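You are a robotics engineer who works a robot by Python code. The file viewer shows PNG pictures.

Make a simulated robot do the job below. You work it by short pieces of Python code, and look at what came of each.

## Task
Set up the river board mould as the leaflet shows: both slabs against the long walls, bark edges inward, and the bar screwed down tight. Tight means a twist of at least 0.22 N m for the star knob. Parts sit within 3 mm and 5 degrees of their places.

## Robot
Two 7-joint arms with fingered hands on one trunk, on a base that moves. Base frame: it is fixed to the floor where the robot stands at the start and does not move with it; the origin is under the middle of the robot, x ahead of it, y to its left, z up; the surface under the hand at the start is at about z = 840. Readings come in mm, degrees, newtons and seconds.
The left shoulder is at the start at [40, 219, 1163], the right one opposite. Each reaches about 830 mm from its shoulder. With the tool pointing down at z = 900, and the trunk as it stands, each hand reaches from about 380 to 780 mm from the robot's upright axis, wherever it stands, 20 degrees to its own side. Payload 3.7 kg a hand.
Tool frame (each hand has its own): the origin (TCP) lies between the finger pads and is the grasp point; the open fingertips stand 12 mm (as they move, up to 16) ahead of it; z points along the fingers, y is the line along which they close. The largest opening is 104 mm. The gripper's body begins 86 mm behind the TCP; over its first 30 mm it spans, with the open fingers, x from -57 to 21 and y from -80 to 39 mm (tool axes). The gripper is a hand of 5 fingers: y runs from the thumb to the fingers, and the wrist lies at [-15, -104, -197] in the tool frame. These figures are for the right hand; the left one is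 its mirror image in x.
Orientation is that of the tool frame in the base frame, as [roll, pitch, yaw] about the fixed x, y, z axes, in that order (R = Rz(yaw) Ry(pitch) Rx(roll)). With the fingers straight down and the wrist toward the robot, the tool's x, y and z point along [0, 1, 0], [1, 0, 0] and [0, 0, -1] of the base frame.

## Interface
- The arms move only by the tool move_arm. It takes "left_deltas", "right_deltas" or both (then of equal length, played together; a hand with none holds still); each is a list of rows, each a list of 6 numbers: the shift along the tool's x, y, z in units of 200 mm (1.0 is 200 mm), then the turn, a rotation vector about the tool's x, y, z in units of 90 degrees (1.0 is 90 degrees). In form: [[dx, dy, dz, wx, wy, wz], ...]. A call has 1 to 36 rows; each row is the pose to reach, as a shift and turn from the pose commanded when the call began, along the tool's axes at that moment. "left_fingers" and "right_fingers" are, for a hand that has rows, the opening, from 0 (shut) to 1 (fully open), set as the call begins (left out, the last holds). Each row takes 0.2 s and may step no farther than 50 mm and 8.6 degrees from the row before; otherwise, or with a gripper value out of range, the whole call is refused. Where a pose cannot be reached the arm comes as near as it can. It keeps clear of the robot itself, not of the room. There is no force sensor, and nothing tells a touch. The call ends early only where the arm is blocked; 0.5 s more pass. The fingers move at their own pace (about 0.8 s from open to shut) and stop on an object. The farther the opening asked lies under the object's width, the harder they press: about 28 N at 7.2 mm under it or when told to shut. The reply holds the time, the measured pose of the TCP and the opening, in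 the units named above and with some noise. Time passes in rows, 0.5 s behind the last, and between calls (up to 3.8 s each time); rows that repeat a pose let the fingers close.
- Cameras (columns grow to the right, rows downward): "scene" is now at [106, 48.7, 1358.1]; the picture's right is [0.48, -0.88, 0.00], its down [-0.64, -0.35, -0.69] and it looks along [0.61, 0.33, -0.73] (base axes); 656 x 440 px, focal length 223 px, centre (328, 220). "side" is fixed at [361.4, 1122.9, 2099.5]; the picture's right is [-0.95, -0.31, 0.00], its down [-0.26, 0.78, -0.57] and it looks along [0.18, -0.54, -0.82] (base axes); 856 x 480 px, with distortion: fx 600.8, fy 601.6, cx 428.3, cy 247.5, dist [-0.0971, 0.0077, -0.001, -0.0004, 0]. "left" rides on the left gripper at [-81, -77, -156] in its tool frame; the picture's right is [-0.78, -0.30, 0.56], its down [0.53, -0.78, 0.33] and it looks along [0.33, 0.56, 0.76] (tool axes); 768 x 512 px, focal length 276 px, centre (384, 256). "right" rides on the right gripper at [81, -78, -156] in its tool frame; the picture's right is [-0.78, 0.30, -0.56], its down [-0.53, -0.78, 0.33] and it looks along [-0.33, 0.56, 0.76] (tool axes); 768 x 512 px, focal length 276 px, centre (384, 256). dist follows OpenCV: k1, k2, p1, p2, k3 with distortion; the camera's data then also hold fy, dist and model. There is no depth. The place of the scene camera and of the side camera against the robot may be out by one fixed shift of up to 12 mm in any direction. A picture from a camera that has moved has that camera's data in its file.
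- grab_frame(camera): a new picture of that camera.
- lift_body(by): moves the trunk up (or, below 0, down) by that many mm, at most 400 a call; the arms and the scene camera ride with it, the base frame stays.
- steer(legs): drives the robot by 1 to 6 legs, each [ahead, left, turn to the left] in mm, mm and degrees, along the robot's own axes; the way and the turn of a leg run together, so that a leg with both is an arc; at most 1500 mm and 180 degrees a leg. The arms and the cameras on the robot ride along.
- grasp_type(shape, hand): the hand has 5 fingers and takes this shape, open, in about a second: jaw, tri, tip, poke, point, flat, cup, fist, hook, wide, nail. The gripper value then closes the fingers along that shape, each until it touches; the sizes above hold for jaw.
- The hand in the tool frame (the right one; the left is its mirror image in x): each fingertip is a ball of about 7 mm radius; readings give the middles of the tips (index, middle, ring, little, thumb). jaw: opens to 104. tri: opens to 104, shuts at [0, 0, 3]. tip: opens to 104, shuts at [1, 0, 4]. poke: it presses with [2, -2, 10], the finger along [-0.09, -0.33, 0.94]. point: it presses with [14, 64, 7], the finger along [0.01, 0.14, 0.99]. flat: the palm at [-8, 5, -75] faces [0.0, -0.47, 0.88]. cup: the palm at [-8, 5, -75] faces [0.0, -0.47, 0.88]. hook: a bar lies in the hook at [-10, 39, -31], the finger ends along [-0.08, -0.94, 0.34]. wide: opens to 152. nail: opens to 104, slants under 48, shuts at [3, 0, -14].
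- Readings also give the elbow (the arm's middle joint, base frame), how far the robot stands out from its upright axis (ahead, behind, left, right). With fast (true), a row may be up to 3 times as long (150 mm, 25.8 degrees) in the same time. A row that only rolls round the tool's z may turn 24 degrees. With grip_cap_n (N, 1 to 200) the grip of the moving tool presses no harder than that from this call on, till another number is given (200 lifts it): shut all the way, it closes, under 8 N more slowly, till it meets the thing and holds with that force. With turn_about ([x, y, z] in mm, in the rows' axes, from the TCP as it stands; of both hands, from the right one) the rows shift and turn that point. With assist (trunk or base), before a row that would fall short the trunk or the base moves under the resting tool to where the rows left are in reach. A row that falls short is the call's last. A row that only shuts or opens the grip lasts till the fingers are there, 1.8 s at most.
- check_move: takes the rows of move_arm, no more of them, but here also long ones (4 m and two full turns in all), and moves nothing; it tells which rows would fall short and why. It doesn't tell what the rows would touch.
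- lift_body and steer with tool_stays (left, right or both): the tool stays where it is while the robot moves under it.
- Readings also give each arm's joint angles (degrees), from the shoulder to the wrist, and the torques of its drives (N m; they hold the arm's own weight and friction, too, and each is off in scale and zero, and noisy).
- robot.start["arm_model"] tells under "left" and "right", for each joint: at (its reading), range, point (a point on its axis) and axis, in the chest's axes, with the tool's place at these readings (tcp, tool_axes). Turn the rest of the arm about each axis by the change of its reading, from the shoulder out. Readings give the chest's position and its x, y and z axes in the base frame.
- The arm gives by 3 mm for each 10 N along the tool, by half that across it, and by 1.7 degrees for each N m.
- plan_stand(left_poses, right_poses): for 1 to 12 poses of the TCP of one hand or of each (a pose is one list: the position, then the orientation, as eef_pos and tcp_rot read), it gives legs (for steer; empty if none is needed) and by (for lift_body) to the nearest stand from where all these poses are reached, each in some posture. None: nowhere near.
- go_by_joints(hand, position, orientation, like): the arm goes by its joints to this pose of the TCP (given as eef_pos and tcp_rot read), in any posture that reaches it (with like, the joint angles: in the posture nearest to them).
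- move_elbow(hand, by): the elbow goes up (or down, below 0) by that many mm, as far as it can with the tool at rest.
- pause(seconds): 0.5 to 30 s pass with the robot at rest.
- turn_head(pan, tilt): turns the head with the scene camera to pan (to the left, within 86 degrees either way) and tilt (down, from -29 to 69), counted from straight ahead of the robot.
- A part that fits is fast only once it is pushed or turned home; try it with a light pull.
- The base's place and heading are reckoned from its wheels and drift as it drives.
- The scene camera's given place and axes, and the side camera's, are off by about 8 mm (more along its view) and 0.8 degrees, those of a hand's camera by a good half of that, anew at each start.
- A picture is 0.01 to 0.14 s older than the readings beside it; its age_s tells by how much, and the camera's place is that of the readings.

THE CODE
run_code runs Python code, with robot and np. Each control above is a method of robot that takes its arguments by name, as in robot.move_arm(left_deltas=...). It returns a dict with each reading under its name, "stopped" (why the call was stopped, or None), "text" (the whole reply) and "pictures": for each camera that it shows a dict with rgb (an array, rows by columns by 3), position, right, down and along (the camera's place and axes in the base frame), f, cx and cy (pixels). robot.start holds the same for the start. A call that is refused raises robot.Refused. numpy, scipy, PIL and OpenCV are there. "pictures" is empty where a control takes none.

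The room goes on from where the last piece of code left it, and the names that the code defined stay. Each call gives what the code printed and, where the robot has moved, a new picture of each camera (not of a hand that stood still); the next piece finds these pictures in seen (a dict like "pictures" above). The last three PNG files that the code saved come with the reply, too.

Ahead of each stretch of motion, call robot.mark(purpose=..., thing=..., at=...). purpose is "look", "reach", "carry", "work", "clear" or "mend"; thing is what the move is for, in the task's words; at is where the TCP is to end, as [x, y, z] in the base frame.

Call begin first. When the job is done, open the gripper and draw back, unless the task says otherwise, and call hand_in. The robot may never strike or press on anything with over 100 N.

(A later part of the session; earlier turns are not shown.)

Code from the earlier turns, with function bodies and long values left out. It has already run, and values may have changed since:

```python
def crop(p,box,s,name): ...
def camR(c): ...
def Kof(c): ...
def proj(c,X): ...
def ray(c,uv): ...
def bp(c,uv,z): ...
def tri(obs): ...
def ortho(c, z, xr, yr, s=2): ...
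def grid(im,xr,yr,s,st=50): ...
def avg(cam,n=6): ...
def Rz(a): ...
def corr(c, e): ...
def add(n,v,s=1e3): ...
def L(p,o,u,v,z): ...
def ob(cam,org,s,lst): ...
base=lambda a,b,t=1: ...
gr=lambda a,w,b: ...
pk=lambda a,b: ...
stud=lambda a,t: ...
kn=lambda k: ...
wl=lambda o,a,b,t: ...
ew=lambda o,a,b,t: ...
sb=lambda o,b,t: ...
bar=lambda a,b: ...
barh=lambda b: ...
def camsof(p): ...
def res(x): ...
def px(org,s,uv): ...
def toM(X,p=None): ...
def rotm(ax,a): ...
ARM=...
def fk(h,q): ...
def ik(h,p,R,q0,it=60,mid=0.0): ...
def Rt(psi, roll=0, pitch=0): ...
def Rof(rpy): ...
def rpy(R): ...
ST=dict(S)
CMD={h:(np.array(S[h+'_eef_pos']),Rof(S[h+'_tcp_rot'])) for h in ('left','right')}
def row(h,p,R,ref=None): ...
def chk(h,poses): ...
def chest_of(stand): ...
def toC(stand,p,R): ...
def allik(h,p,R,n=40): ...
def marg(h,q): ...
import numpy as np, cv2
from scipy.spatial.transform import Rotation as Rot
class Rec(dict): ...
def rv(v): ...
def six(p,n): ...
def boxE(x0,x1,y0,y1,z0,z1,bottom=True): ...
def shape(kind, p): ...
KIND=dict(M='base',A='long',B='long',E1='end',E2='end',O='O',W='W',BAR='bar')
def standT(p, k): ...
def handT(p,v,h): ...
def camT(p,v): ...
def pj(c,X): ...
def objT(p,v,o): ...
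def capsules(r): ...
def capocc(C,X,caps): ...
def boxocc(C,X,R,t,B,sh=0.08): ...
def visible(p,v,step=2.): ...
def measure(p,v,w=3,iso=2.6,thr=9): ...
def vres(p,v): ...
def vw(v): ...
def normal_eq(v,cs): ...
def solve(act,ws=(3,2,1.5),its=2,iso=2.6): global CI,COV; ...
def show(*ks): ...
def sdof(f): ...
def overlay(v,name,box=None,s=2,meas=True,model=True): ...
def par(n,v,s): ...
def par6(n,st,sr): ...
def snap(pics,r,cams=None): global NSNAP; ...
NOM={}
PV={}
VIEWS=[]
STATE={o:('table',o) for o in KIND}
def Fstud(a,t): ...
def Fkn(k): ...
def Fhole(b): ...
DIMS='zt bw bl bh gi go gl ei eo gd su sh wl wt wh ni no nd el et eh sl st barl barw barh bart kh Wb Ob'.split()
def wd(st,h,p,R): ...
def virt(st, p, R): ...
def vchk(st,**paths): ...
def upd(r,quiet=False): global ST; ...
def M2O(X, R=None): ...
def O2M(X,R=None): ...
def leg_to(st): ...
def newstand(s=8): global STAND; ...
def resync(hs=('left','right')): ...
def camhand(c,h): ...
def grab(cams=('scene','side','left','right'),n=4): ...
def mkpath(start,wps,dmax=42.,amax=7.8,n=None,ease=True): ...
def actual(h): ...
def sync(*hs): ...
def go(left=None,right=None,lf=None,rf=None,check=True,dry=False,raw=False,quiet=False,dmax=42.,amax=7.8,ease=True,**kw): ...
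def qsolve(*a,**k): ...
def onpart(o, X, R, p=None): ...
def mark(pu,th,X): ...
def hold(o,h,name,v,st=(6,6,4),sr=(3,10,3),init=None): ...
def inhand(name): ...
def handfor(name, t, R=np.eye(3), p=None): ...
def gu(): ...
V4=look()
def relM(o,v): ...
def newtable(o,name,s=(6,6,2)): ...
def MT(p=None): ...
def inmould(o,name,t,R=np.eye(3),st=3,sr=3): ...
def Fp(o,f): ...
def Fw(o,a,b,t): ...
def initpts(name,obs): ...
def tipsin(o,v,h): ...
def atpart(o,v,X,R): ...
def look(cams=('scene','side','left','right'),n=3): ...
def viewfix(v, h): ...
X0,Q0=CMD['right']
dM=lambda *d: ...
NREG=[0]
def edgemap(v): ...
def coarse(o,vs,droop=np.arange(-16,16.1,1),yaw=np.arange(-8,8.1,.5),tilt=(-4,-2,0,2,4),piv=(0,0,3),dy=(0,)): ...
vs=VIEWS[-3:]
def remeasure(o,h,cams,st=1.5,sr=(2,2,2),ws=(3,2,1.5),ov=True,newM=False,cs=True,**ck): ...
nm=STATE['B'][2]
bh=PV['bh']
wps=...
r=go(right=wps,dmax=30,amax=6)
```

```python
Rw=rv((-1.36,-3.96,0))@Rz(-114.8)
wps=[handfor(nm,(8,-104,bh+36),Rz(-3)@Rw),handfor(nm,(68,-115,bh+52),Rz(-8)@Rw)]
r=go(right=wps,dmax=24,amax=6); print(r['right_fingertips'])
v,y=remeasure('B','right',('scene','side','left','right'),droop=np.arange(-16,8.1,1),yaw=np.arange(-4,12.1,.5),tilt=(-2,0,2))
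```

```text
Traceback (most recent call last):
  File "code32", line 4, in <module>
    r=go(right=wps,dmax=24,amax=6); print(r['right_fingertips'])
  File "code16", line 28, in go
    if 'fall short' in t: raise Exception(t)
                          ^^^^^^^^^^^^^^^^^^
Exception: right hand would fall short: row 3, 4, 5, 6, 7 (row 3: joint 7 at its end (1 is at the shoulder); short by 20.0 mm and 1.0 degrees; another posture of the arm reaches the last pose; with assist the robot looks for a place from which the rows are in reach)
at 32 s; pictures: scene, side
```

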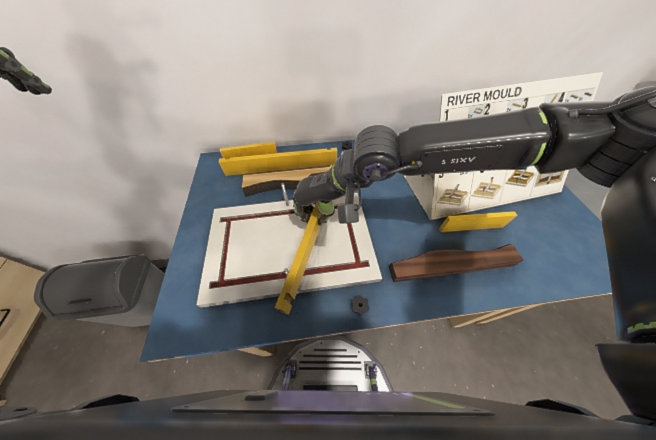

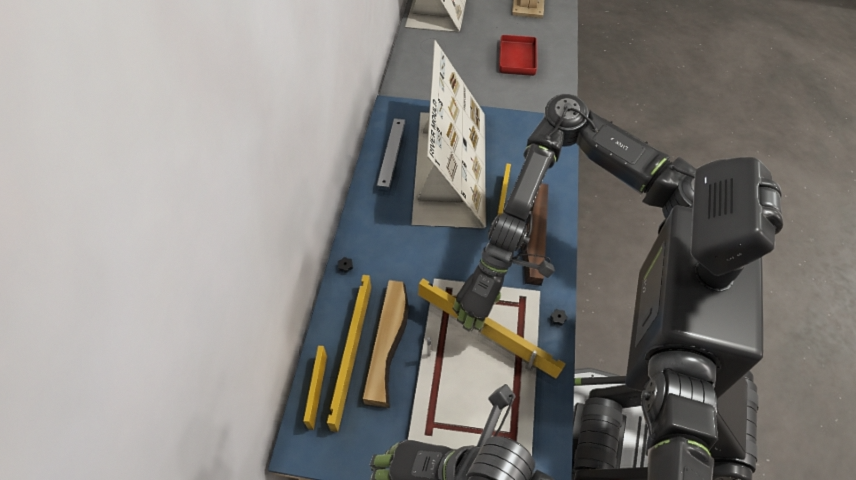

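```python
def toChest(p,R):
    ca=Rot.from_matrix(np.array(ST['chest axes']).T).as_matrix(); return ca.T@(np.array(p)-ST['chest position']),ca.T@R
def swivel(h,q,steps,da=5):
    P_,R_,pts,axs=fk(h,q); out=[]; q=np.array(q,float)
    for i in range(steps):
        _,_,pts,axs=fk(h,q); J=np.vstack([np.cross(axs,P_-pts).T,200*axs.T]); n=np.linalg.svd(J)[2][-1]
        ve=(np.cross(axs[:3],pts[3]-pts[:3]).T@n[:3]); ax=pts[5]-pts[1]; ax/=np.linalg.norm(ax); rad=pts[3]-pts[1]; rad-=ax*(ax@rad); w=np.cross(rad,ve)@ax/(rad@rad)
        q,e=ik(h,P_,R_,q+n*da/w if abs(w)>.05 else q+n*da*np.sign(w)*20)
        out.append((q.copy(),fk(h,q)[2][3],e))
    return out
q=np.array(ST['right_joint angles']); print(q,fk('right',q)[2][3])
for da in (8,-8):
    for qq,el,e in swivel('right',q,4,da): print(da,qq,el,round(e,1))
for c,a in [((8,-104,36),-3),((8,-104,36),-10),((20,-125,40),-12),((40,-140,45),-18),((68,-115,52),-8),((68,-130,52),-20),((50,-80,45),-3)]:
    P_=handfor(nm,(c[0],c[1],bh+c[2]),Rz(a)@Rw); rg0=ARM['right']['rg'].copy(); ARM['right']['rg']=rg0+[-40,40]
    qq,e=ik('right',*toChest(*P_),q); ARM['right']['rg']=rg0; th=np.radians(-24.8+a)
    print(c,a,qq,'stud normal %.0f along %.0f'%(-np.sin(th)*(-112-c[0])+np.cos(th)*(-c[1]),np.cos(th)*(-112-c[0])+np.sin(th)*(-c[1])))
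```

```text
[  96.1   27.4 -105.   110.3  -96.5   40.2 -169. ] [ 327.8 -350.8   25.9]
8 [  90.5   28.4  -98.5  110.3  -99.1   45.6 -170. ] [ 326.8 -355.5   -0.1] 0.1
8 [  90.5   28.4  -98.4  110.3  -99.2   45.6 -170. ] [ 326.8 -355.5   -0.4] 0.1
8 [  90.5   28.4  -98.4  110.3  -99.2   45.6 -170. ] [ 326.8 -355.5   -0.4] 0.1
8 [  90.5   28.4  -98.4  110.3  -99.2   45.6 -170. ] [ 326.8 -355.5   -0.4] 0.1
-8 [ 102.8   25.3 -112.9  110.3  -93.    33.4 -168. ] [ 327.3 -341.1   58. ] 0.0
-8 [ 109.    22.5 -120.4  110.3  -89.    26.6 -167.8] [ 324.9 -327.5   88.3] 0.0
-8 [ 114.5   19.1 -127.1  110.3  -83.9   19.9 -168.8] [ 320.8 -310.7  115.8] 0.1
-8 [ 116.8   17.3 -130.1  110.3  -80.9   16.9 -170. ] [ 318.4 -301.8  127.6] 0.1
(8, -104, 36) -3 [  96.9   34.2 -104.6  109.5  -90.9   40.5 -176.4] stud normal 36 along -155
(8, -104, 36) -10 [  98.    34.5 -105.7  112.5  -99.8   40.8 -162.1] stud normal 17 along -158
(20, -125, 40) -12 [  98.4   37.2 -105.6  111.2  -97.3   41.  -165.2] stud normal 21 along -181
(40, -140, 45) -18 [  99.2   38.  -105.8  109.3  -98.8   41.9 -160.9] stud normal -1 along -207
(68, -115, 52) -8 [  97.6   30.9 -103.2   97.3  -83.5   42.4 -182.8] stud normal -1 along -214
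(68, -130, 52) -20 [  99.1   33.9 -104.8  103.1  -96.7   42.7 -161.5] stud normal -35 along -219
(50, -80, 45) -3 [  96.7   26.9 -102.9   98.2  -84.4   41.7 -182.6] stud normal -5 along -181
at 32 s; pictures: none, as the robot has not moved
```

```python
wps=[handfor(nm,(c[0],c[1],bh+c[2]),Rz(a)@Rw) for c,a in [((2,-100,34),-7),((18,-132,44),-12),((50,-145,54),-21),((72,-120,55),-35)]]
r=go(right=wps,dmax=24,amax=5); print(r['right_fingertips'])
v,y=remeasure('B','right',('scene','side','left','right'),droop=np.arange(-16,8.1,1),yaw=np.arange(-4,12.1,.5),tilt=(-2,0,2))
```

```text
t 33.9 stopped None
right 10 rows; at M [  80.6 -133.7  957.8] off cmd (M axes) [-0.1, 1.62, 1.28] [0.35, 0.15, -0.1] open 12.4 q [101.1, 31.8, -105.7, 107.6, -111.2, 48.5, -133.2] tau [17.27, -1.68, 8.63, -0.58, -0.67, -0.43, 0.14]
[[5.0, 13.4, 3.1], [-11.1, 11.6, 3.1], [-26.3, 12.0, 0.0], [-41.4, 9.9, -11.8], [1.3, -12.4, 2.1]]
  coarse: droop -3.0 yaw 3.0 tilt 0 dy 0
  view 36 scene 1014 med|r| 0.11 {'A': '94:0.12', 'B': '136:0.14', 'E1': '6:0.18', 'E2': '81:0.11', 'M': '447:0.09', 'O': '80:0.10', 'W': '170:0.19'}
  view 37 side 1421 med|r| 0.09 {'A': '239:0.07', 'B': '154:0.09', 'BAR': '49:0.04', 'E1': '121:0.10', 'M': '588:0.10', 'O': '197:0.08', 'W': '73:0.11'}
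  view 38 left 826 med|r| 0.06 {'A': '245:0.07', 'E1': '97:0.12', 'M': '250:0.04', 'O': '234:0.07'}
  view 39 right 2017 med|r| 0.09 {'A': '285:0.13', 'B': '517:0.07', 'E1': '105:0.06', 'M': '852:0.09', 'O': '258:0.10'}
B in mould: [73.6, -120.09, 75.45, -6.73, -1.68, 27.09] sd [0.15, 0.2, 0.3, 0.11, 0.09, 0.05]
  TCP [-0.3 20.6 37.9]  index [-13.3  14.3  35.7]  middle [-12.7  30.3  33.8]  ring [-14.3  45.7  35.1]  little [-13.2  62.2  45. ]  thumb [12.2 20.  35.7]
  tool turn in part frame [-175.5    6.7   -1.2]
at 34 s; pictures: scene, right, side, b.png
```

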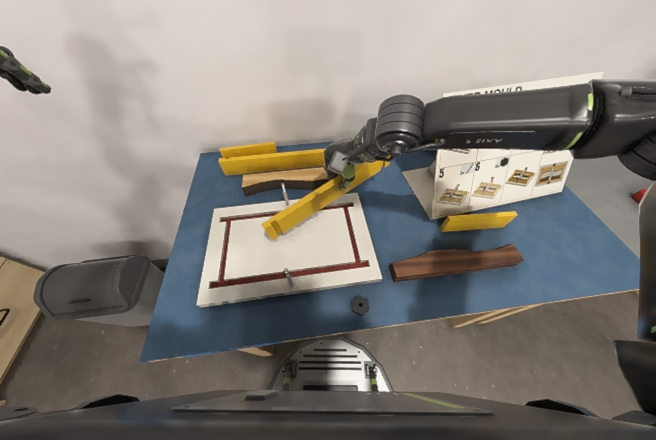

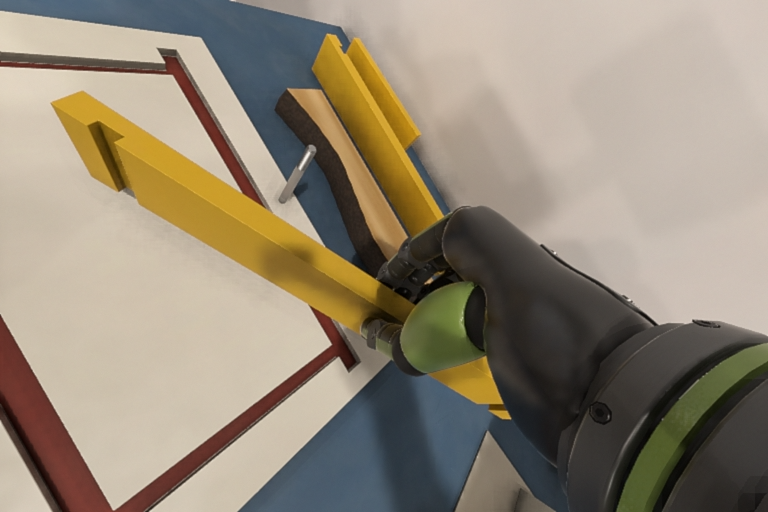

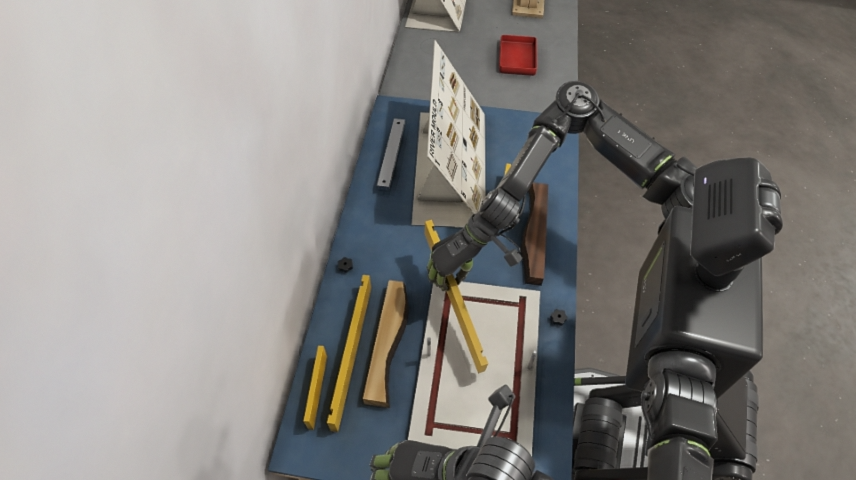

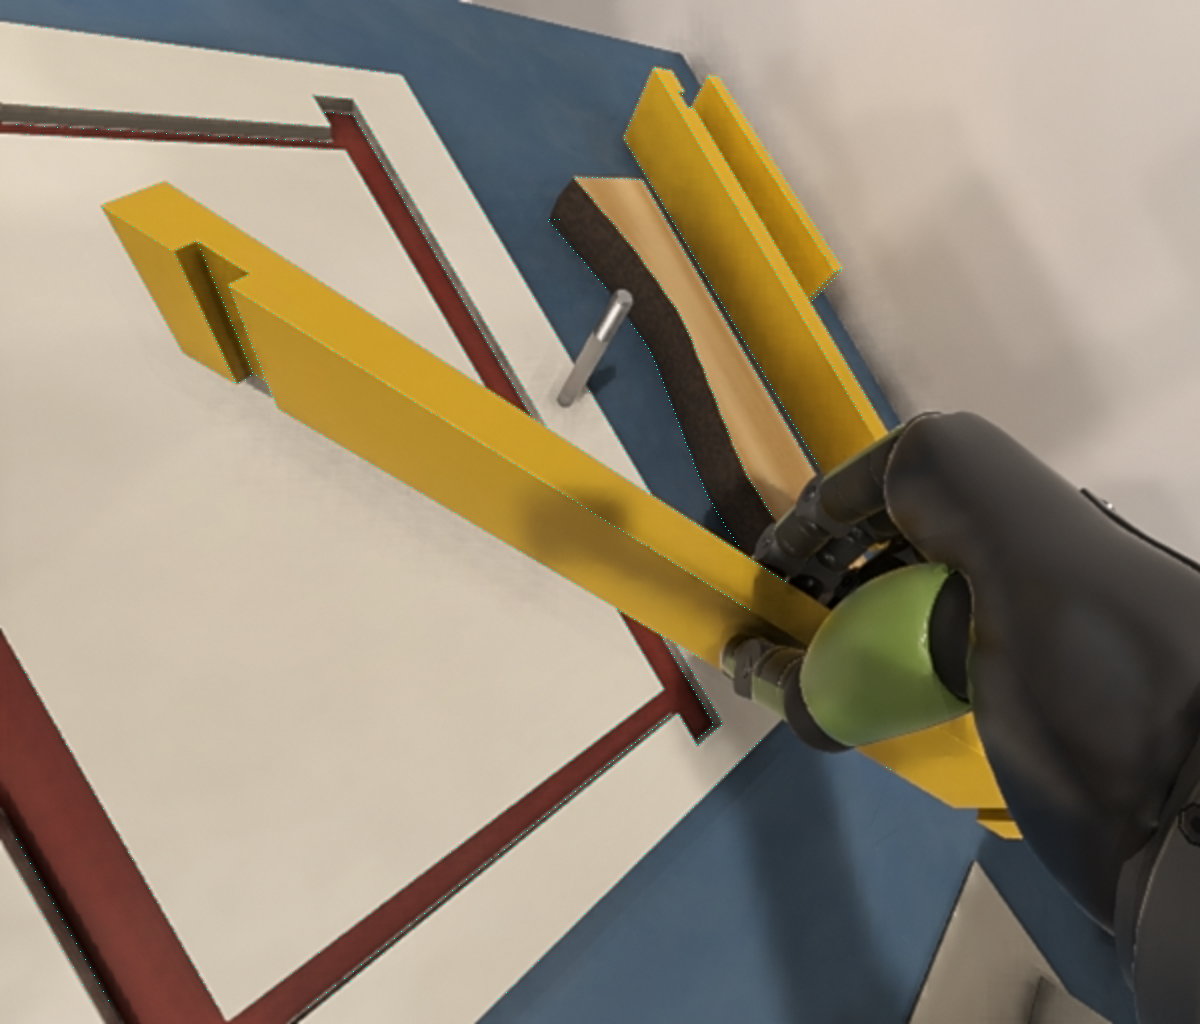

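```python
nm=STATE['B'][2]; sync('right'); bh=PV['bh']
wps=[handfor(nm,(80,-60,bh+42),rv((-2,0,0))@Rz(-168)),handfor(nm,(gu()-1,-12,bh+24),Rz(-179)),handfor(nm,(gu(),-1,bh+10),Rz(-180))]
r=go(right=wps,dmax=26,amax=5); print(r['right_fingertips'])
v,y=remeasure('B','right',('scene','side','left','right'),droop=np.arange(-8,4.1,.5),yaw=np.arange(-3,4.1,.5),tilt=(-1,0,1))
```

```text
t 36.0 stopped None
right 8 rows; at M [ 88.  -22.6 910.8] off cmd (M axes) [-0.14, -0.98, -0.17] [-0.12, -0.37, -0.07] open 12.3 q [93.2, 9.5, -104.7, 99.5, -129.5, 65.2, -87.1] tau [17.96, -0.81, 8.12, 0.06, -1.05, -0.03, 0.14]
[[5.9, 12.1, 4.4], [-10.6, 11.6, 3.6], [-26.3, 12.0, 0.0], [-43.4, 10.4, -11.6], [0.5, -14.1, 3.1]]
  coarse: droop -3.0 yaw -1.5 tilt 0 dy 0
  view 40 scene 769 med|r| 0.11 {'A': '39:0.11', 'B': '87:0.10', 'E1': '5:0.19', 'E2': '72:0.12', 'M': '404:0.09', 'O': '9:0.13', 'W': '153:0.23'}
  view 41 side 1089 med|r| 0.09 {'A': '239:0.08', 'B': '109:0.13', 'BAR': '49:0.04', 'E1': '121:0.10', 'E2': '22:0.06', 'M': '318:0.11', 'O': '199:0.09', 'W': '32:0.11'}
  view 42 left 908 med|r| 0.07 {'A': '245:0.08', 'B': '174:0.08', 'E1': '97:0.11', 'M': '174:0.04', 'O': '218:0.07'}
  view 43 right 1269 med|r| 0.10 {'A': '283:0.19', 'B': '464:0.10', 'E1': '132:0.08', 'M': '239:0.08', 'O': '151:0.11'}
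B in mould: [87.61, -4.15, 29.68, -2.5, -0.7, 1.4] sd [0.19, 0.13, 0.32, 0.12, 0.11, 0.06]
  TCP [-0.6 19.9 38.5]  index [-12.4  12.7  35.3]  middle [-12.8  29.2  33.5]  ring [-13.9  45.2  34.6]  little [-13.1  64.   43.3]  thumb [13.5 19.6 35.3]
  tool turn in part frame [-177.    9.   -1.]
at 36 s; pictures: scene, right, side, b.png
```

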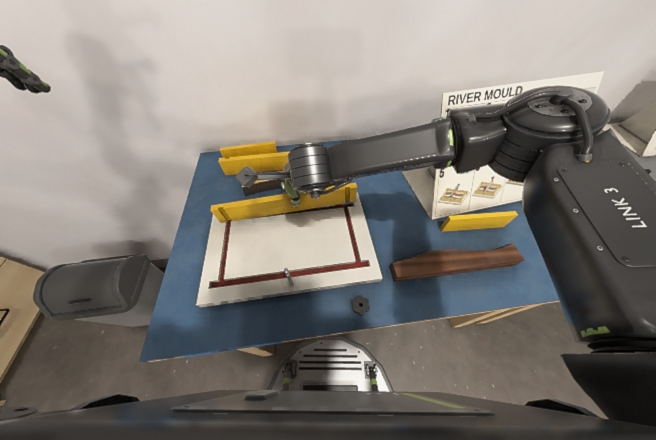

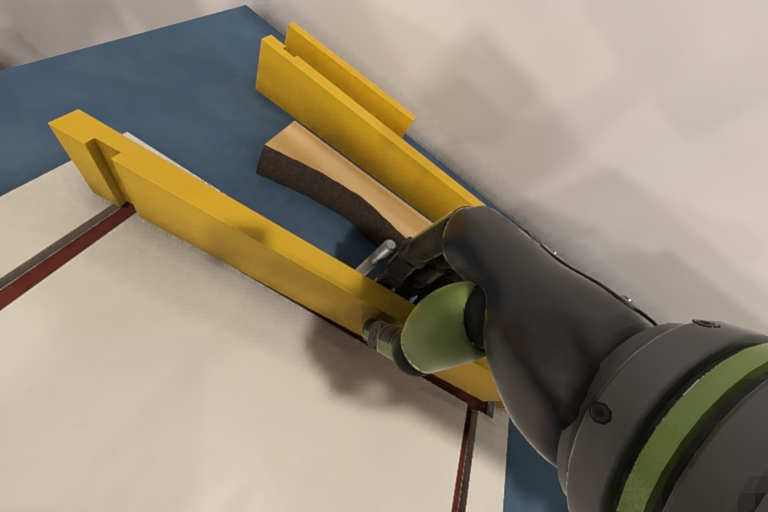

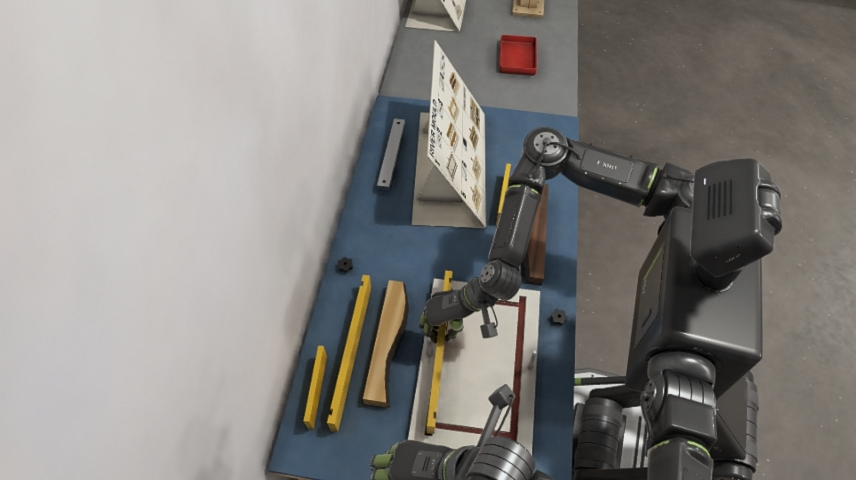

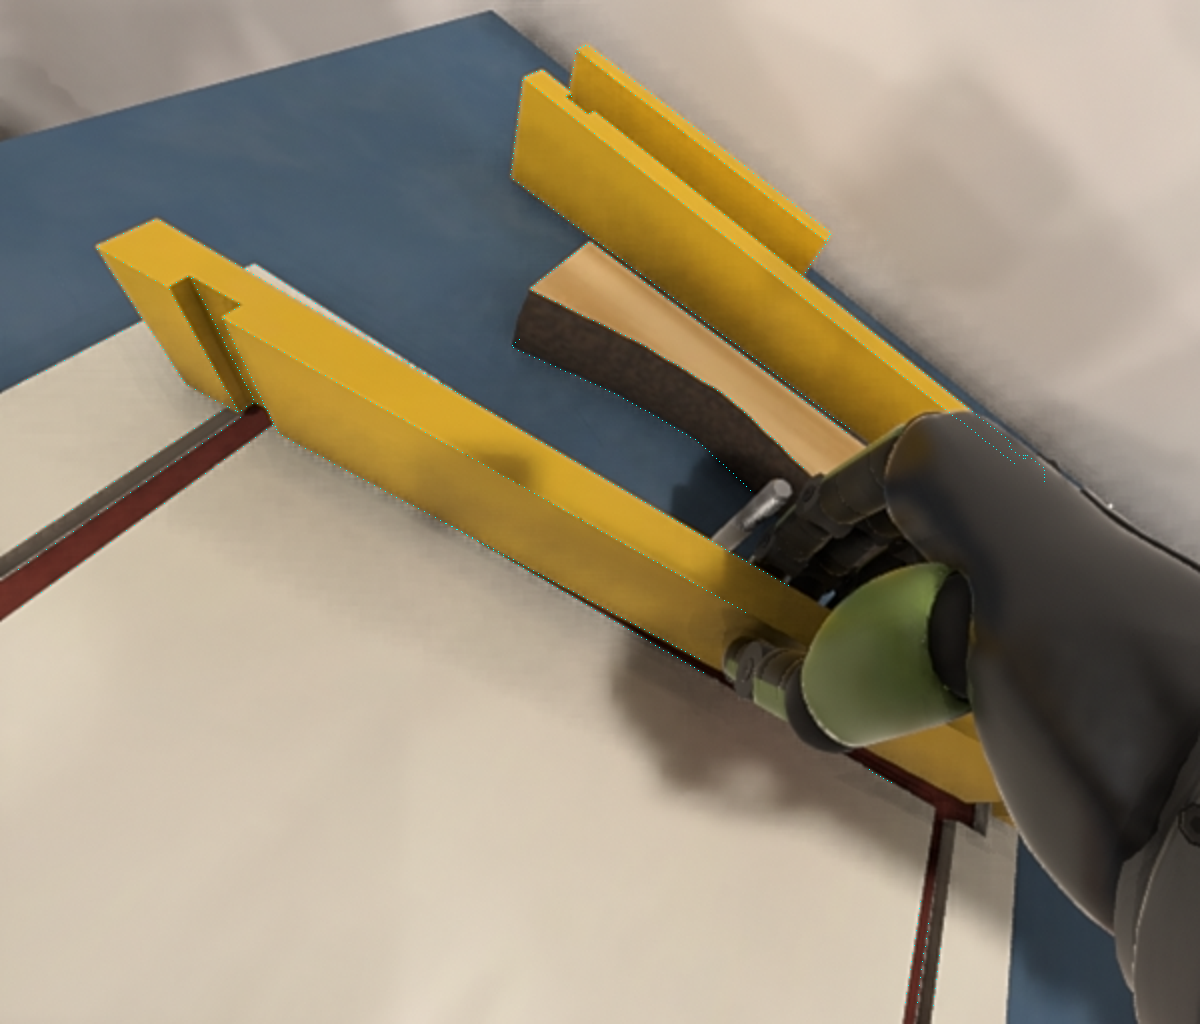

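```python
def nudge(o,h,v,y,dt=(0,0,0),dr=(0,0,0),piv=None,base=None):
    # move the commanded hand pose so that the part shifts by dt and turns by dr (mould axes) about piv (default: its own origin)
    X,Q=base or CMD[h]; Rm=M2O((0,0,0),np.eye(3))[1]; D=Rm@rv(dr)@Rm.T
    pv=np.array(y[:3] if piv is None else piv,float)+[0,0,PV['zt']]; pv=M2O(pv)
    return pv+D@(X-pv)+Rm@np.array(dt,float),D@Q
t=nudge('B','right',v,y,(0.4,2.8,-3.5),(0,3.2,-1.7))
r=go(right=[t],dmax=2,amax=1.2); print(r['right_fingertips'])
v,y=remeasure('B','right',('scene','side','left','right'),droop=np.arange(-4,4.1,.5),yaw=np.arange(-3,3.1,.5),tilt=(-1,0,1))
def ends(y,l=180): return [np.round([y[0]-s*l*np.sin(np.radians(y[5])),y[1]+s*l,y[2]+s*l*np.sin(np.radians(y[3]))-PV['bh']],1).tolist() for s in (1,-1)]
print(ends(y),gu())
```

```text
t 37.2 stopped None
right 5 rows; at M [ 90.3 -21.  905.5] off cmd (M axes) [0.05, -2.18, -1.86] [-0.09, 0.02, -0.06] open 12.4 q [92.7, 8.3, -104.0, 95.9, -124.9, 65.3, -89.2] tau [17.96, -1.39, 8.26, -0.21, -0.91, 0.05, 0.06]
[[7.1, 12.3, 3.4], [-11.3, 11.4, 3.4], [-27.4, 11.5, 1.0], [-43.4, 10.4, -11.6], [-0.8, -13.8, 2.0]]
  coarse: droop 1.5 yaw -1.0 tilt -1 dy 0
  view 44 scene 723 med|r| 0.12 {'A': '16:0.09', 'B': '81:0.14', 'E2': '64:0.12', 'M': '386:0.09', 'O': '24:0.05', 'W': '152:0.22'}
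  view 45 side 1017 med|r| 0.09 {'A': '239:0.08', 'B': '61:0.16', 'BAR': '49:0.04', 'E1': '121:0.10', 'E2': '12:0.06', 'M': '294:0.11', 'O': '198:0.09', 'W': '43:0.10'}
  view 46 left 895 med|r| 0.07 {'A': '244:0.07', 'B': '161:0.09', 'E1': '97:0.12', 'M': '179:0.06', 'O': '214:0.07'}
  view 47 right 1423 med|r| 0.11 {'A': '412:0.12', 'B': '426:0.13', 'E1': '130:0.08', 'M': '227:0.11', 'O': '228:0.06'}
B in mould: [88.29, -0.92, 25.35, -1.36, 2.53, 0.53] sd [0.2, 0.13, 0.38, 0.14, 0.1, 0.06]
  TCP [-0.5 20.3 38.3]  index [-12.5  12.3  36.1]  middle [-12.3  30.5  33.5]  ring [-13.   46.8  33.6]  little [-12.5  64.4  43.9]  thumb [13.3 21.3 36.1]
  tool turn in part frame [-177.8    8.    -0.6]
[[86.6, 179.1, -0.1], [89.9, -180.9, 8.4]] 87.85226239799451
at 37 s; pictures: scene, right, side, b.png
```

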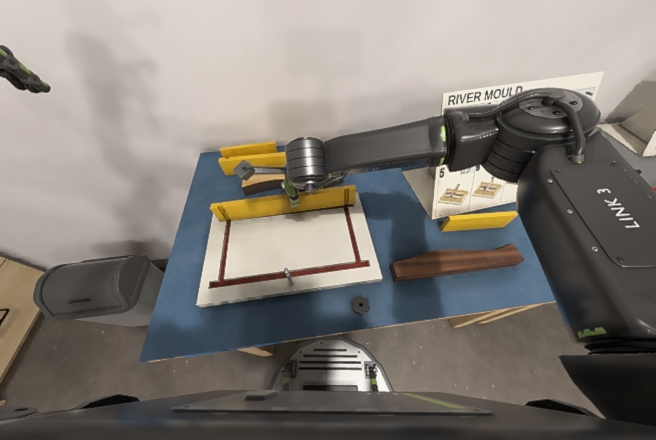

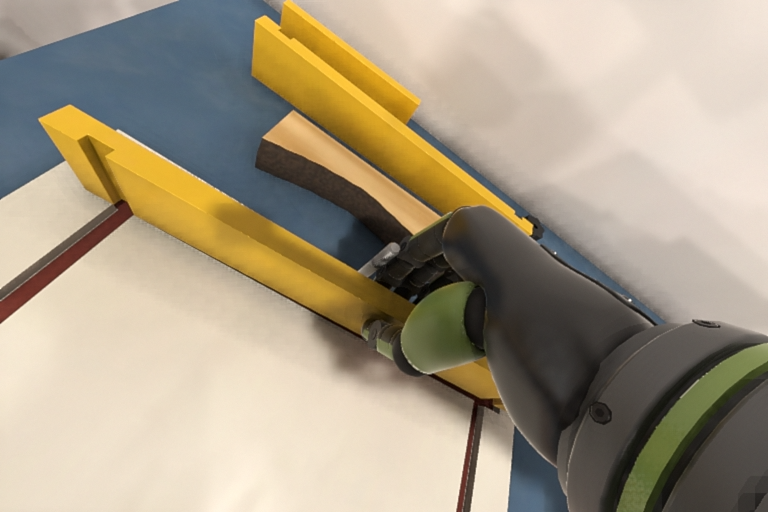

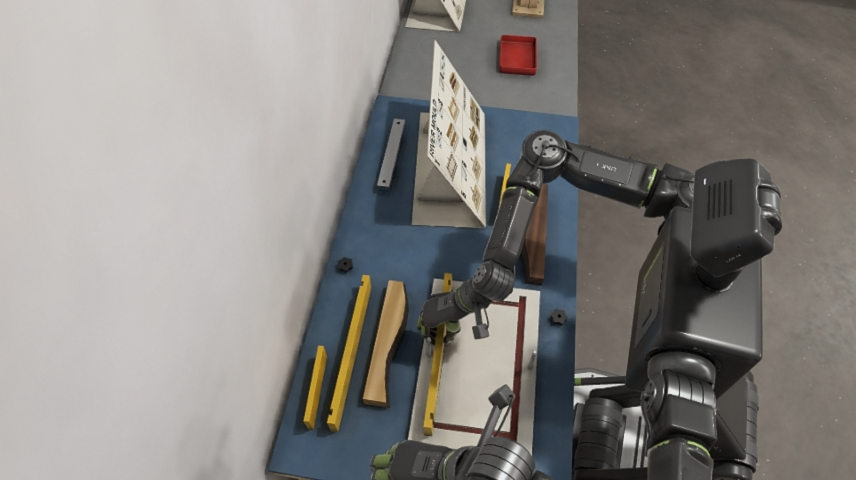

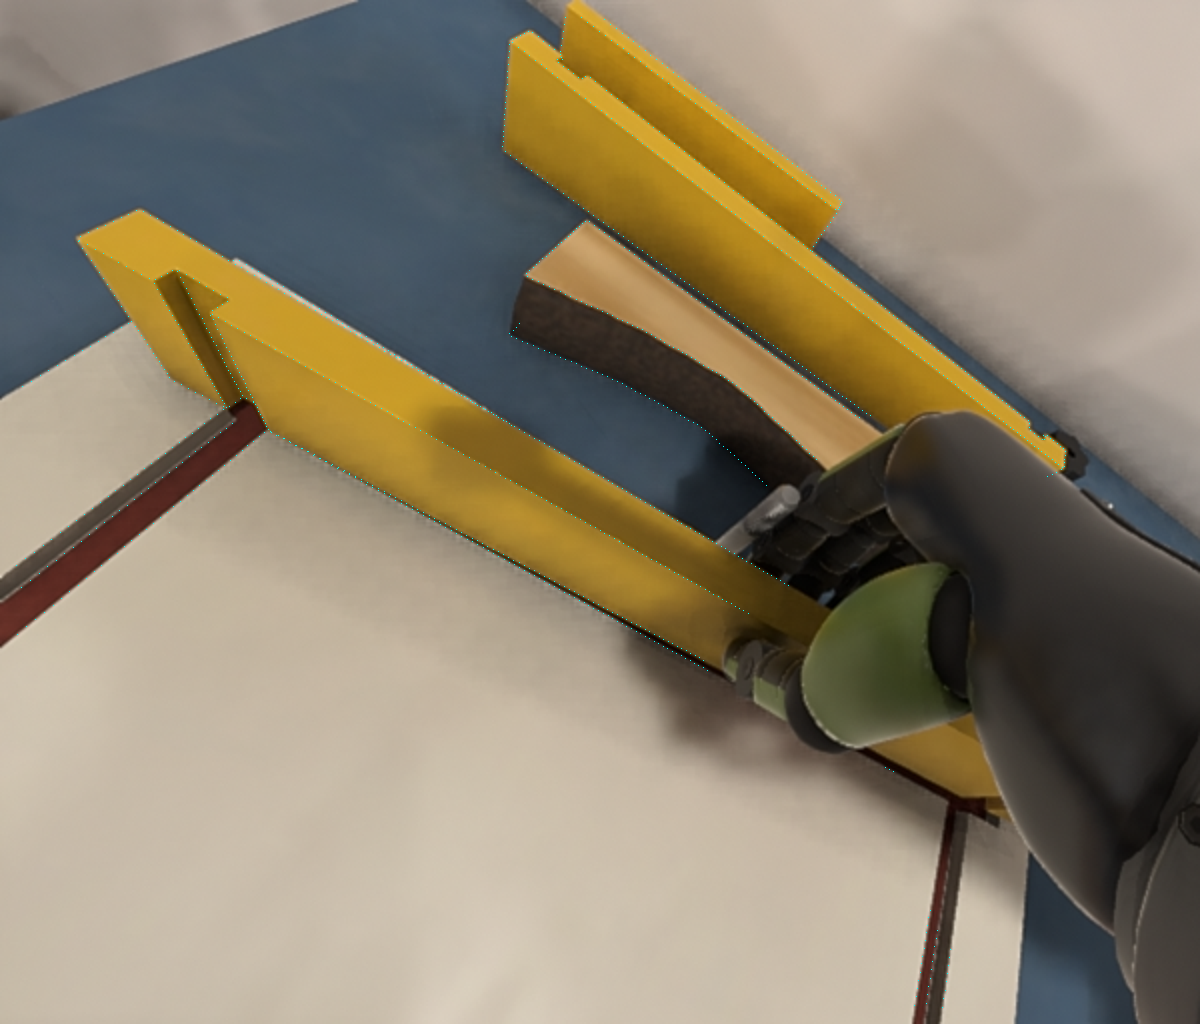

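```python
t=nudge('B','right',v,y,(-0.2,0.7,-0.5),(0,0,-1.3))
r=go(right=[t],dmax=2,amax=.7); print(r['right_fingertips'])
v,y=remeasure('B','right',('scene','side','left','right'),droop=np.arange(-4,4.1,.5),yaw=np.arange(-3,3.1,.5),tilt=(-1,0,1)); print(ends(y))
```

```text
t 38.3 stopped None
right 4 rows; at M [ 89.6 -18.4 905.1] off cmd (M axes) [0.01, -0.35, -1.81] [-0.16, 0.2, 0.09] open 12.3 q [92.7, 7.8, -103.9, 95.8, -124.9, 66.3, -88.0] tau [18.9, -1.22, 8.08, -0.65, -0.95, 0.07, 0.07]
[[5.3, 12.2, 3.6], [-11.0, 11.6, 3.6], [-28.5, 12.4, 1.5], [-43.4, 10.4, -11.6], [0.4, -14.2, 3.5]]
  coarse: droop -2.0 yaw -0.5 tilt 0 dy 0
  view 48 scene 739 med|r| 0.11 {'A': '15:0.08', 'B': '87:0.13', 'E1': '2:0.14', 'E2': '63:0.13', 'M': '398:0.09', 'O': '24:0.06', 'W': '150:0.20'}
  view 49 side 1015 med|r| 0.09 {'A': '239:0.08', 'B': '61:0.14', 'BAR': '49:0.04', 'E1': '121:0.10', 'E2': '13:0.08', 'M': '292:0.11', 'O': '198:0.09', 'W': '42:0.09'}
  view 50 left 941 med|r| 0.08 {'A': '245:0.07', 'B': '169:0.16', 'E1': '97:0.12', 'M': '215:0.06', 'O': '215:0.06'}
  view 51 right 1476 med|r| 0.12 {'A': '417:0.13', 'B': '393:0.22', 'E1': '127:0.09', 'M': '305:0.10', 'O': '234:0.07'}
B in mould: [86.96, -1.41, 24.36, -3.32, 2.67, -0.43] sd [0.22, 0.13, 0.45, 0.16, 0.13, 0.07]
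  TCP [-1.3 20.  38.3]  index [-13.3  13.8  35.8]  middle [-13.3  29.8  33. ]  ring [-14.7  47.4  32. ]  little [-13.2  64.4  42.3]  thumb [12.9 19.5 34.8]
  tool turn in part frame [-178.    10.    -0.6]
[[88.3, 178.6, -7.3], [85.6, -181.4, 13.6]]
at 38 s; pictures: scene, side, b.png
```

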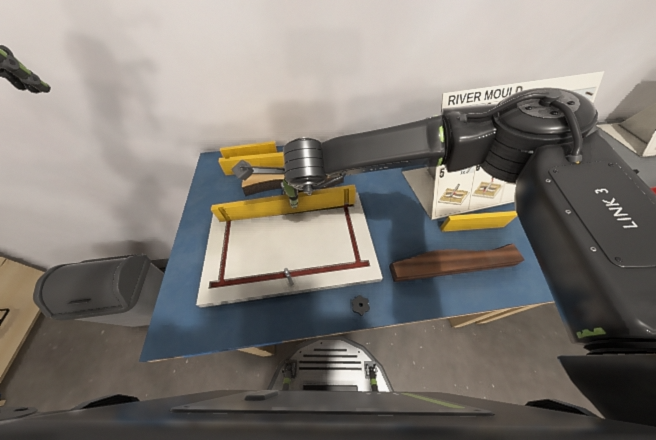

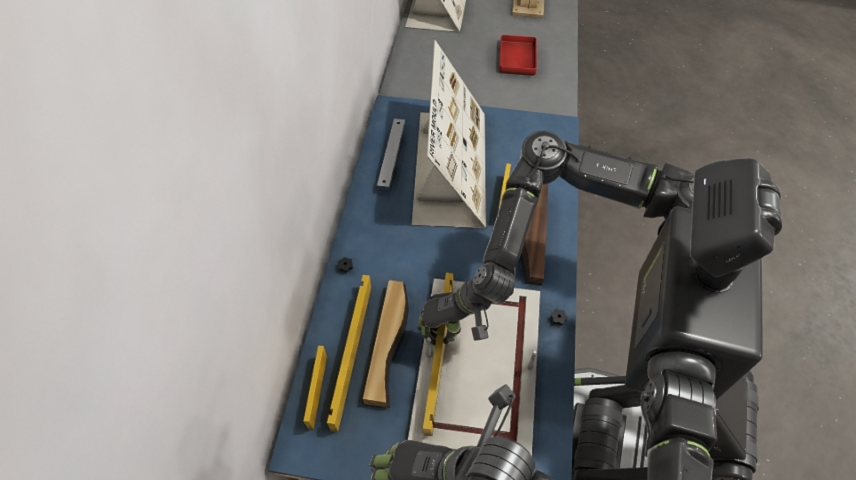

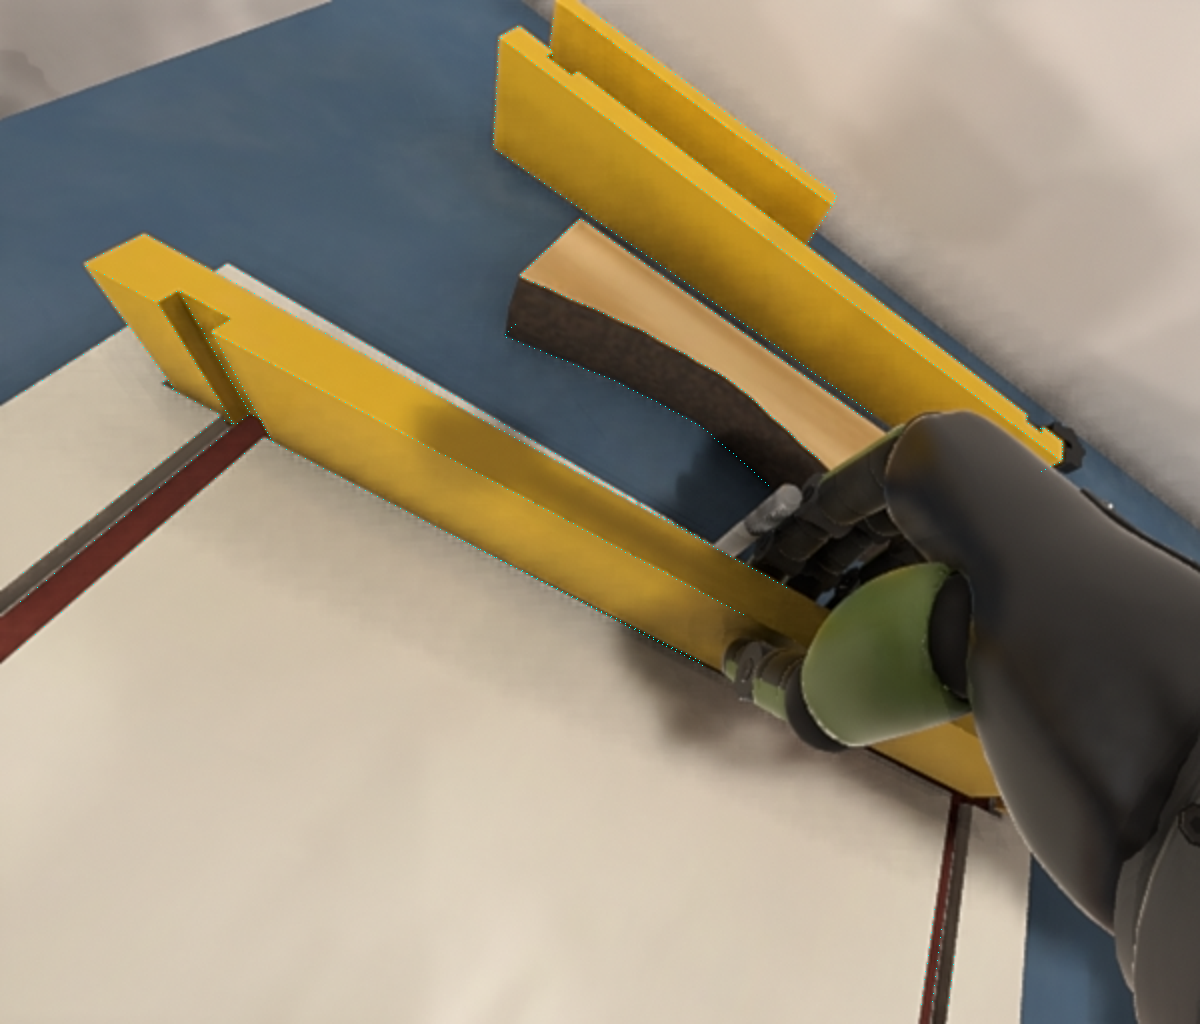

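```python
t1=nudge('B','right',v,y,(0.9,1.3,-3),(0.7,-2.2,0.4)); t2=nudge('B','right',v,y,(0.9,1.7,-11.5),(3.2,-2.6,0.4))
r=go(right=[t1,t2],dmax=3,amax=1.2); print(r['right_fingertips'])
v,y=remeasure('B','right',('scene','side','left','right'),droop=np.arange(-4,4.1,.5),yaw=np.arange(-3,3.1,.5),tilt=(-1,0,1),newM=True); print(ends(y),PV['gd'])
```

```text
t 40.0 stopped None
right 7 rows; at M [ 89.3 -19.8 893.2] off cmd (M axes) [0.46, -1.17, -1.3] [-0.31, 0.13, -0.0] open 12.5 q [90.5, 9.9, -105.0, 98.5, -131.6, 63.6, -83.7] tau [17.35, -0.86, 7.87, 0.27, -1.08, -0.12, 0.19]
[[6.6, 12.0, 2.5], [-10.1, 12.7, 2.3], [-27.8, 11.6, 0.8], [-43.4, 10.4, -11.6], [-0.9, -14.2, 1.9]]
  coarse: droop 0.5 yaw 0.0 tilt 0 dy 0
  view 52 scene 773 med|r| 0.11 {'A': '57:0.11', 'B': '71:0.10', 'E1': '5:0.35', 'E2': '64:0.12', 'M': '420:0.10', 'O': '4:0.16', 'W': '152:0.23'}
  view 53 side 1035 med|r| 0.08 {'A': '239:0.07', 'B': '65:0.08', 'BAR': '49:0.04', 'E1': '121:0.10', 'E2': '25:0.06', 'M': '294:0.10', 'O': '207:0.09', 'W': '35:0.13'}
  view 54 left 946 med|r| 0.07 {'A': '245:0.08', 'B': '164:0.06', 'E1': '97:0.12', 'M': '210:0.06', 'O': '230:0.07'}
  view 55 right 1366 med|r| 0.09 {'A': '340:0.11', 'B': '376:0.11', 'E1': '135:0.09', 'M': '352:0.07', 'O': '163:0.11'}
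B in mould: [88.63, 0.61, 13.62, 0.06, -0.15, -0.01] sd [0.27, 0.16, 0.42, 0.15, 0.14, 0.08]
  TCP [-0.8 20.4 38.5]  index [-12.6  13.1  37.2]  middle [-13.8  29.5  34.6]  ring [-13.3  47.3  33.1]  little [-12.7  64.7  42.7]  thumb [13.4 21.4 36.3]
  tool turn in part frame [-178.     9.6   -0.4]
[[88.7, 180.6, -7.4], [88.6, -179.4, -7.8]] 8.867462909231023
at 40 s; pictures: scene, right, side, b.png
```

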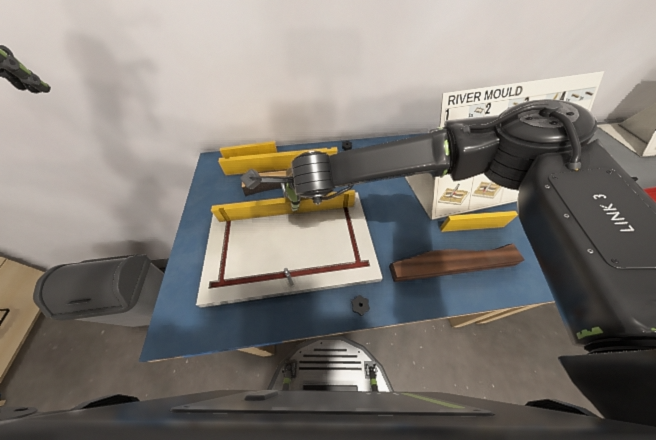

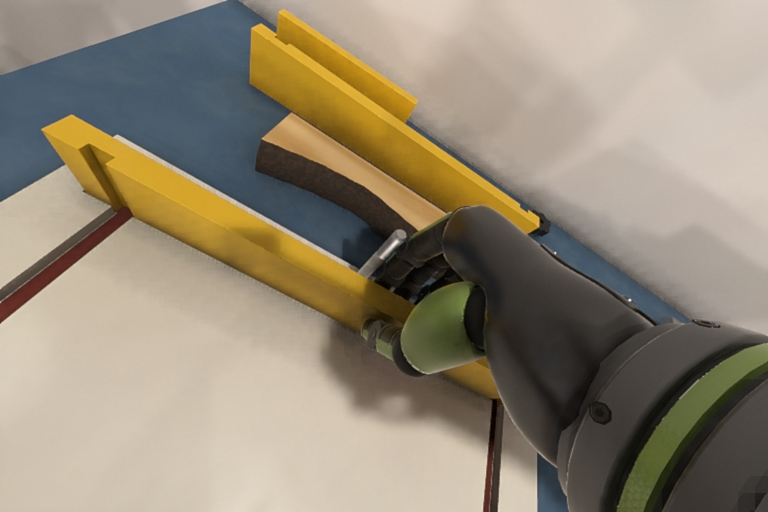

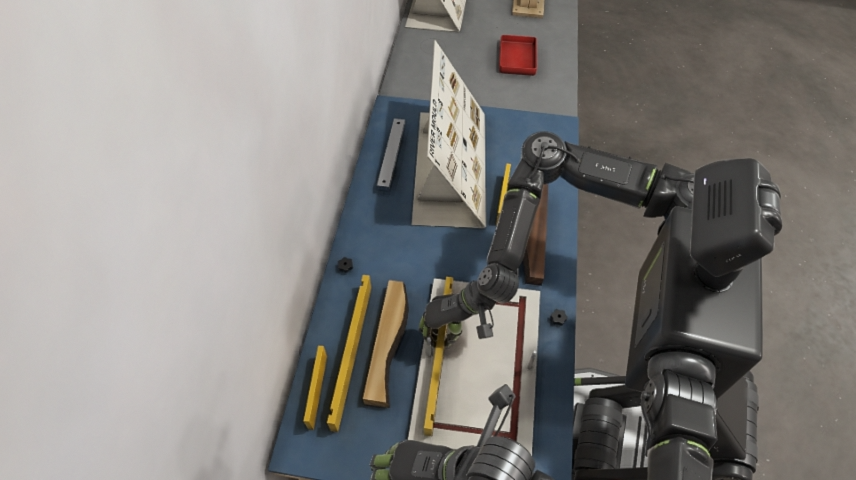

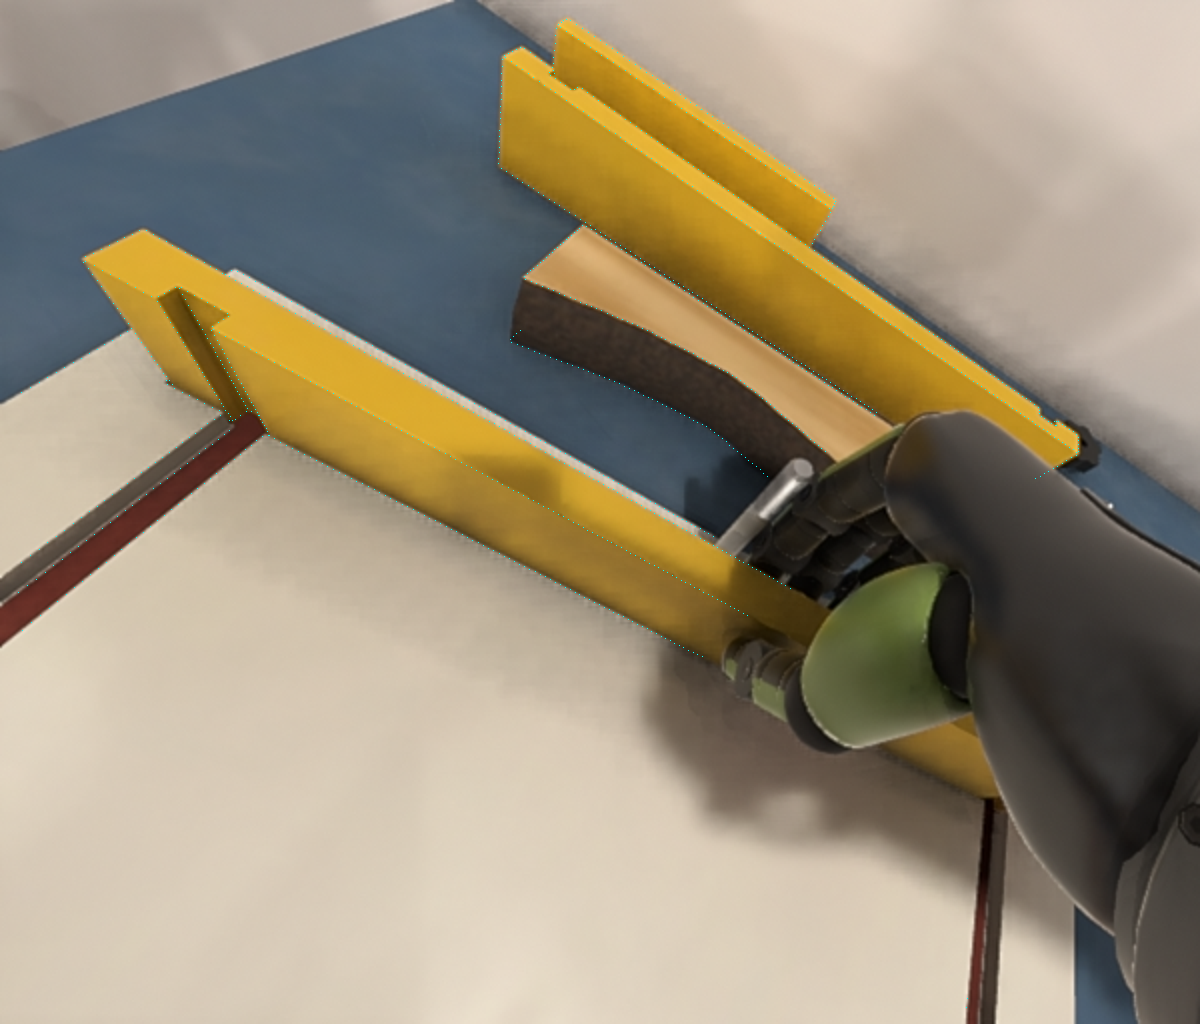

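```python
base=CMD['right']; t=(base[0]+[0,0,-8],base[1])
mark('work','long wall',t[0])
r=go(right=[t],dmax=3); print(r['right_fingertips'])
v,y=remeasure('B','right',('scene','side','left','right'),cs=False,ws=(4,2,1.5),st=3,ov=False); print(ends(y),PV['gd'])
```

```text
t 41.5 stopped None
right 5 rows; at M [ 88.  -19.9 892.4] off cmd (M axes) [-0.83, -1.24, 6.0] [-0.09, 0.01, 0.14] open 12.5 q [90.1, 9.9, -105.1, 98.2, -132.0, 63.2, -83.7] tau [12.84, -1.84, 3.8, -0.29, -0.25, 0.08, 0.08]
[[7.4, 11.0, 3.0], [-10.1, 12.7, 2.3], [-27.8, 11.6, 0.8], [-43.4, 10.4, -11.6], [-0.9, -14.2, 1.9]]
  view 56 scene 755 med|r| 0.11 {'A': '57:0.11', 'B': '71:0.09', 'E1': '5:0.15', 'E2': '63:0.11', 'M': '404:0.09', 'O': '3:0.17', 'W': '152:0.21'}
  view 57 side 1046 med|r| 0.08 {'A': '239:0.07', 'B': '65:0.07', 'BAR': '49:0.04', 'E1': '121:0.10', 'E2': '42:0.06', 'M': '292:0.10', 'O': '207:0.09', 'W': '31:0.14'}
  view 58 left 938 med|r| 0.07 {'A': '245:0.07', 'B': '155:0.07', 'E1': '97:0.10', 'M': '209:0.05', 'O': '232:0.07'}
  view 59 right 1399 med|r| 0.09 {'A': '340:0.12', 'B': '402:0.12', 'E1': '135:0.09', 'M': '356:0.07', 'O': '166:0.13'}
B in mould: [88.58, 0.61, 13.62, 0.08, -0.12, -0.01] sd [0.29, 0.16, 0.43, 0.16, 0.14, 0.08]
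  TCP [-0.8 20.4 37.4]  index [-11.5  12.2  35.8]  middle [-13.8  29.5  33.5]  ring [-13.4  47.2  32. ]  little [-12.6  64.7  41.5]  thumb [13.4 21.4 35.2]
  tool turn in part frame [-177.9    9.8   -0.7]
[[88.6, 180.6, -7.4], [88.6, -179.4, -7.9]] 8.869475765857088
at 41 s; pictures: scene, side
```

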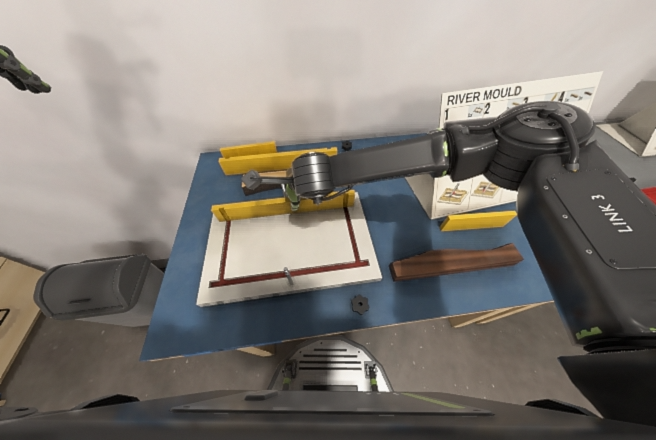

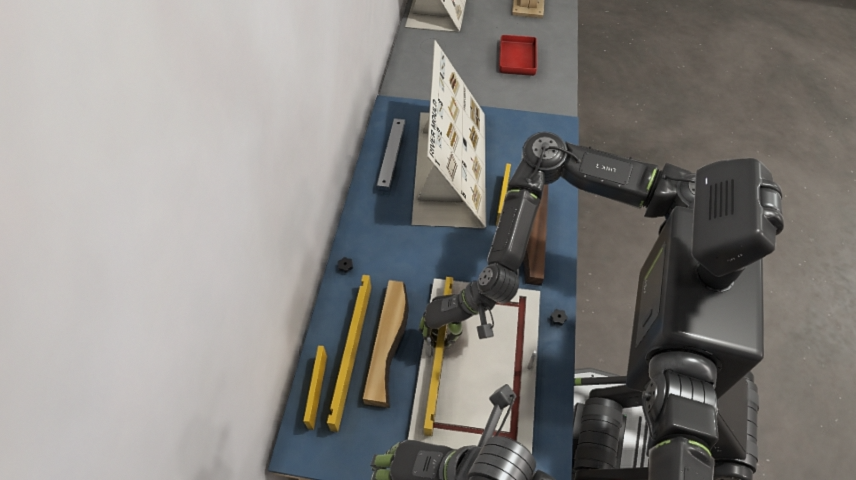

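```python
overlay(v,'a.png',(70,170,160,240),14,meas=False,model=False); overlay(v,'b.png',(70,170,160,240),14,meas=True)
overlay(V4[3],'c.png',(0,150,120,220),10,meas=True)
show(*DIMS)
```

```text
zt=841.66(0.59) bw=255.26(0.22) bl=399.11(0.35) bh=21.25(0.08) gi=79.26(0.07) go=96.45(0.09) gl=180.34(0.16) ei=149.10(0.13) eo=162.30(0.14) gd=8.87(0.05) su=111.52(0.56) sh=82.36(1.20) wl=359.14(0.31) wt=15.76(0.03) wh=55.26(0.07) ni=149.13(0.14) no=162.35(0.15) nd=5.97(0.03) el=170.12(0.18) et=11.78(0.06) eh=54.72(0.09) sl=297.49(0.26) st=33.42(0.07) barl=255.18(0.47) barw=31.53(0.12) barh=32.95(0.27) bart=15.61(0.15) kh=19.37(1.17) Wb=5.06(0.11) Ob=7.48(0.06)
at 41 s; pictures: a.png, b.png, c.png
```

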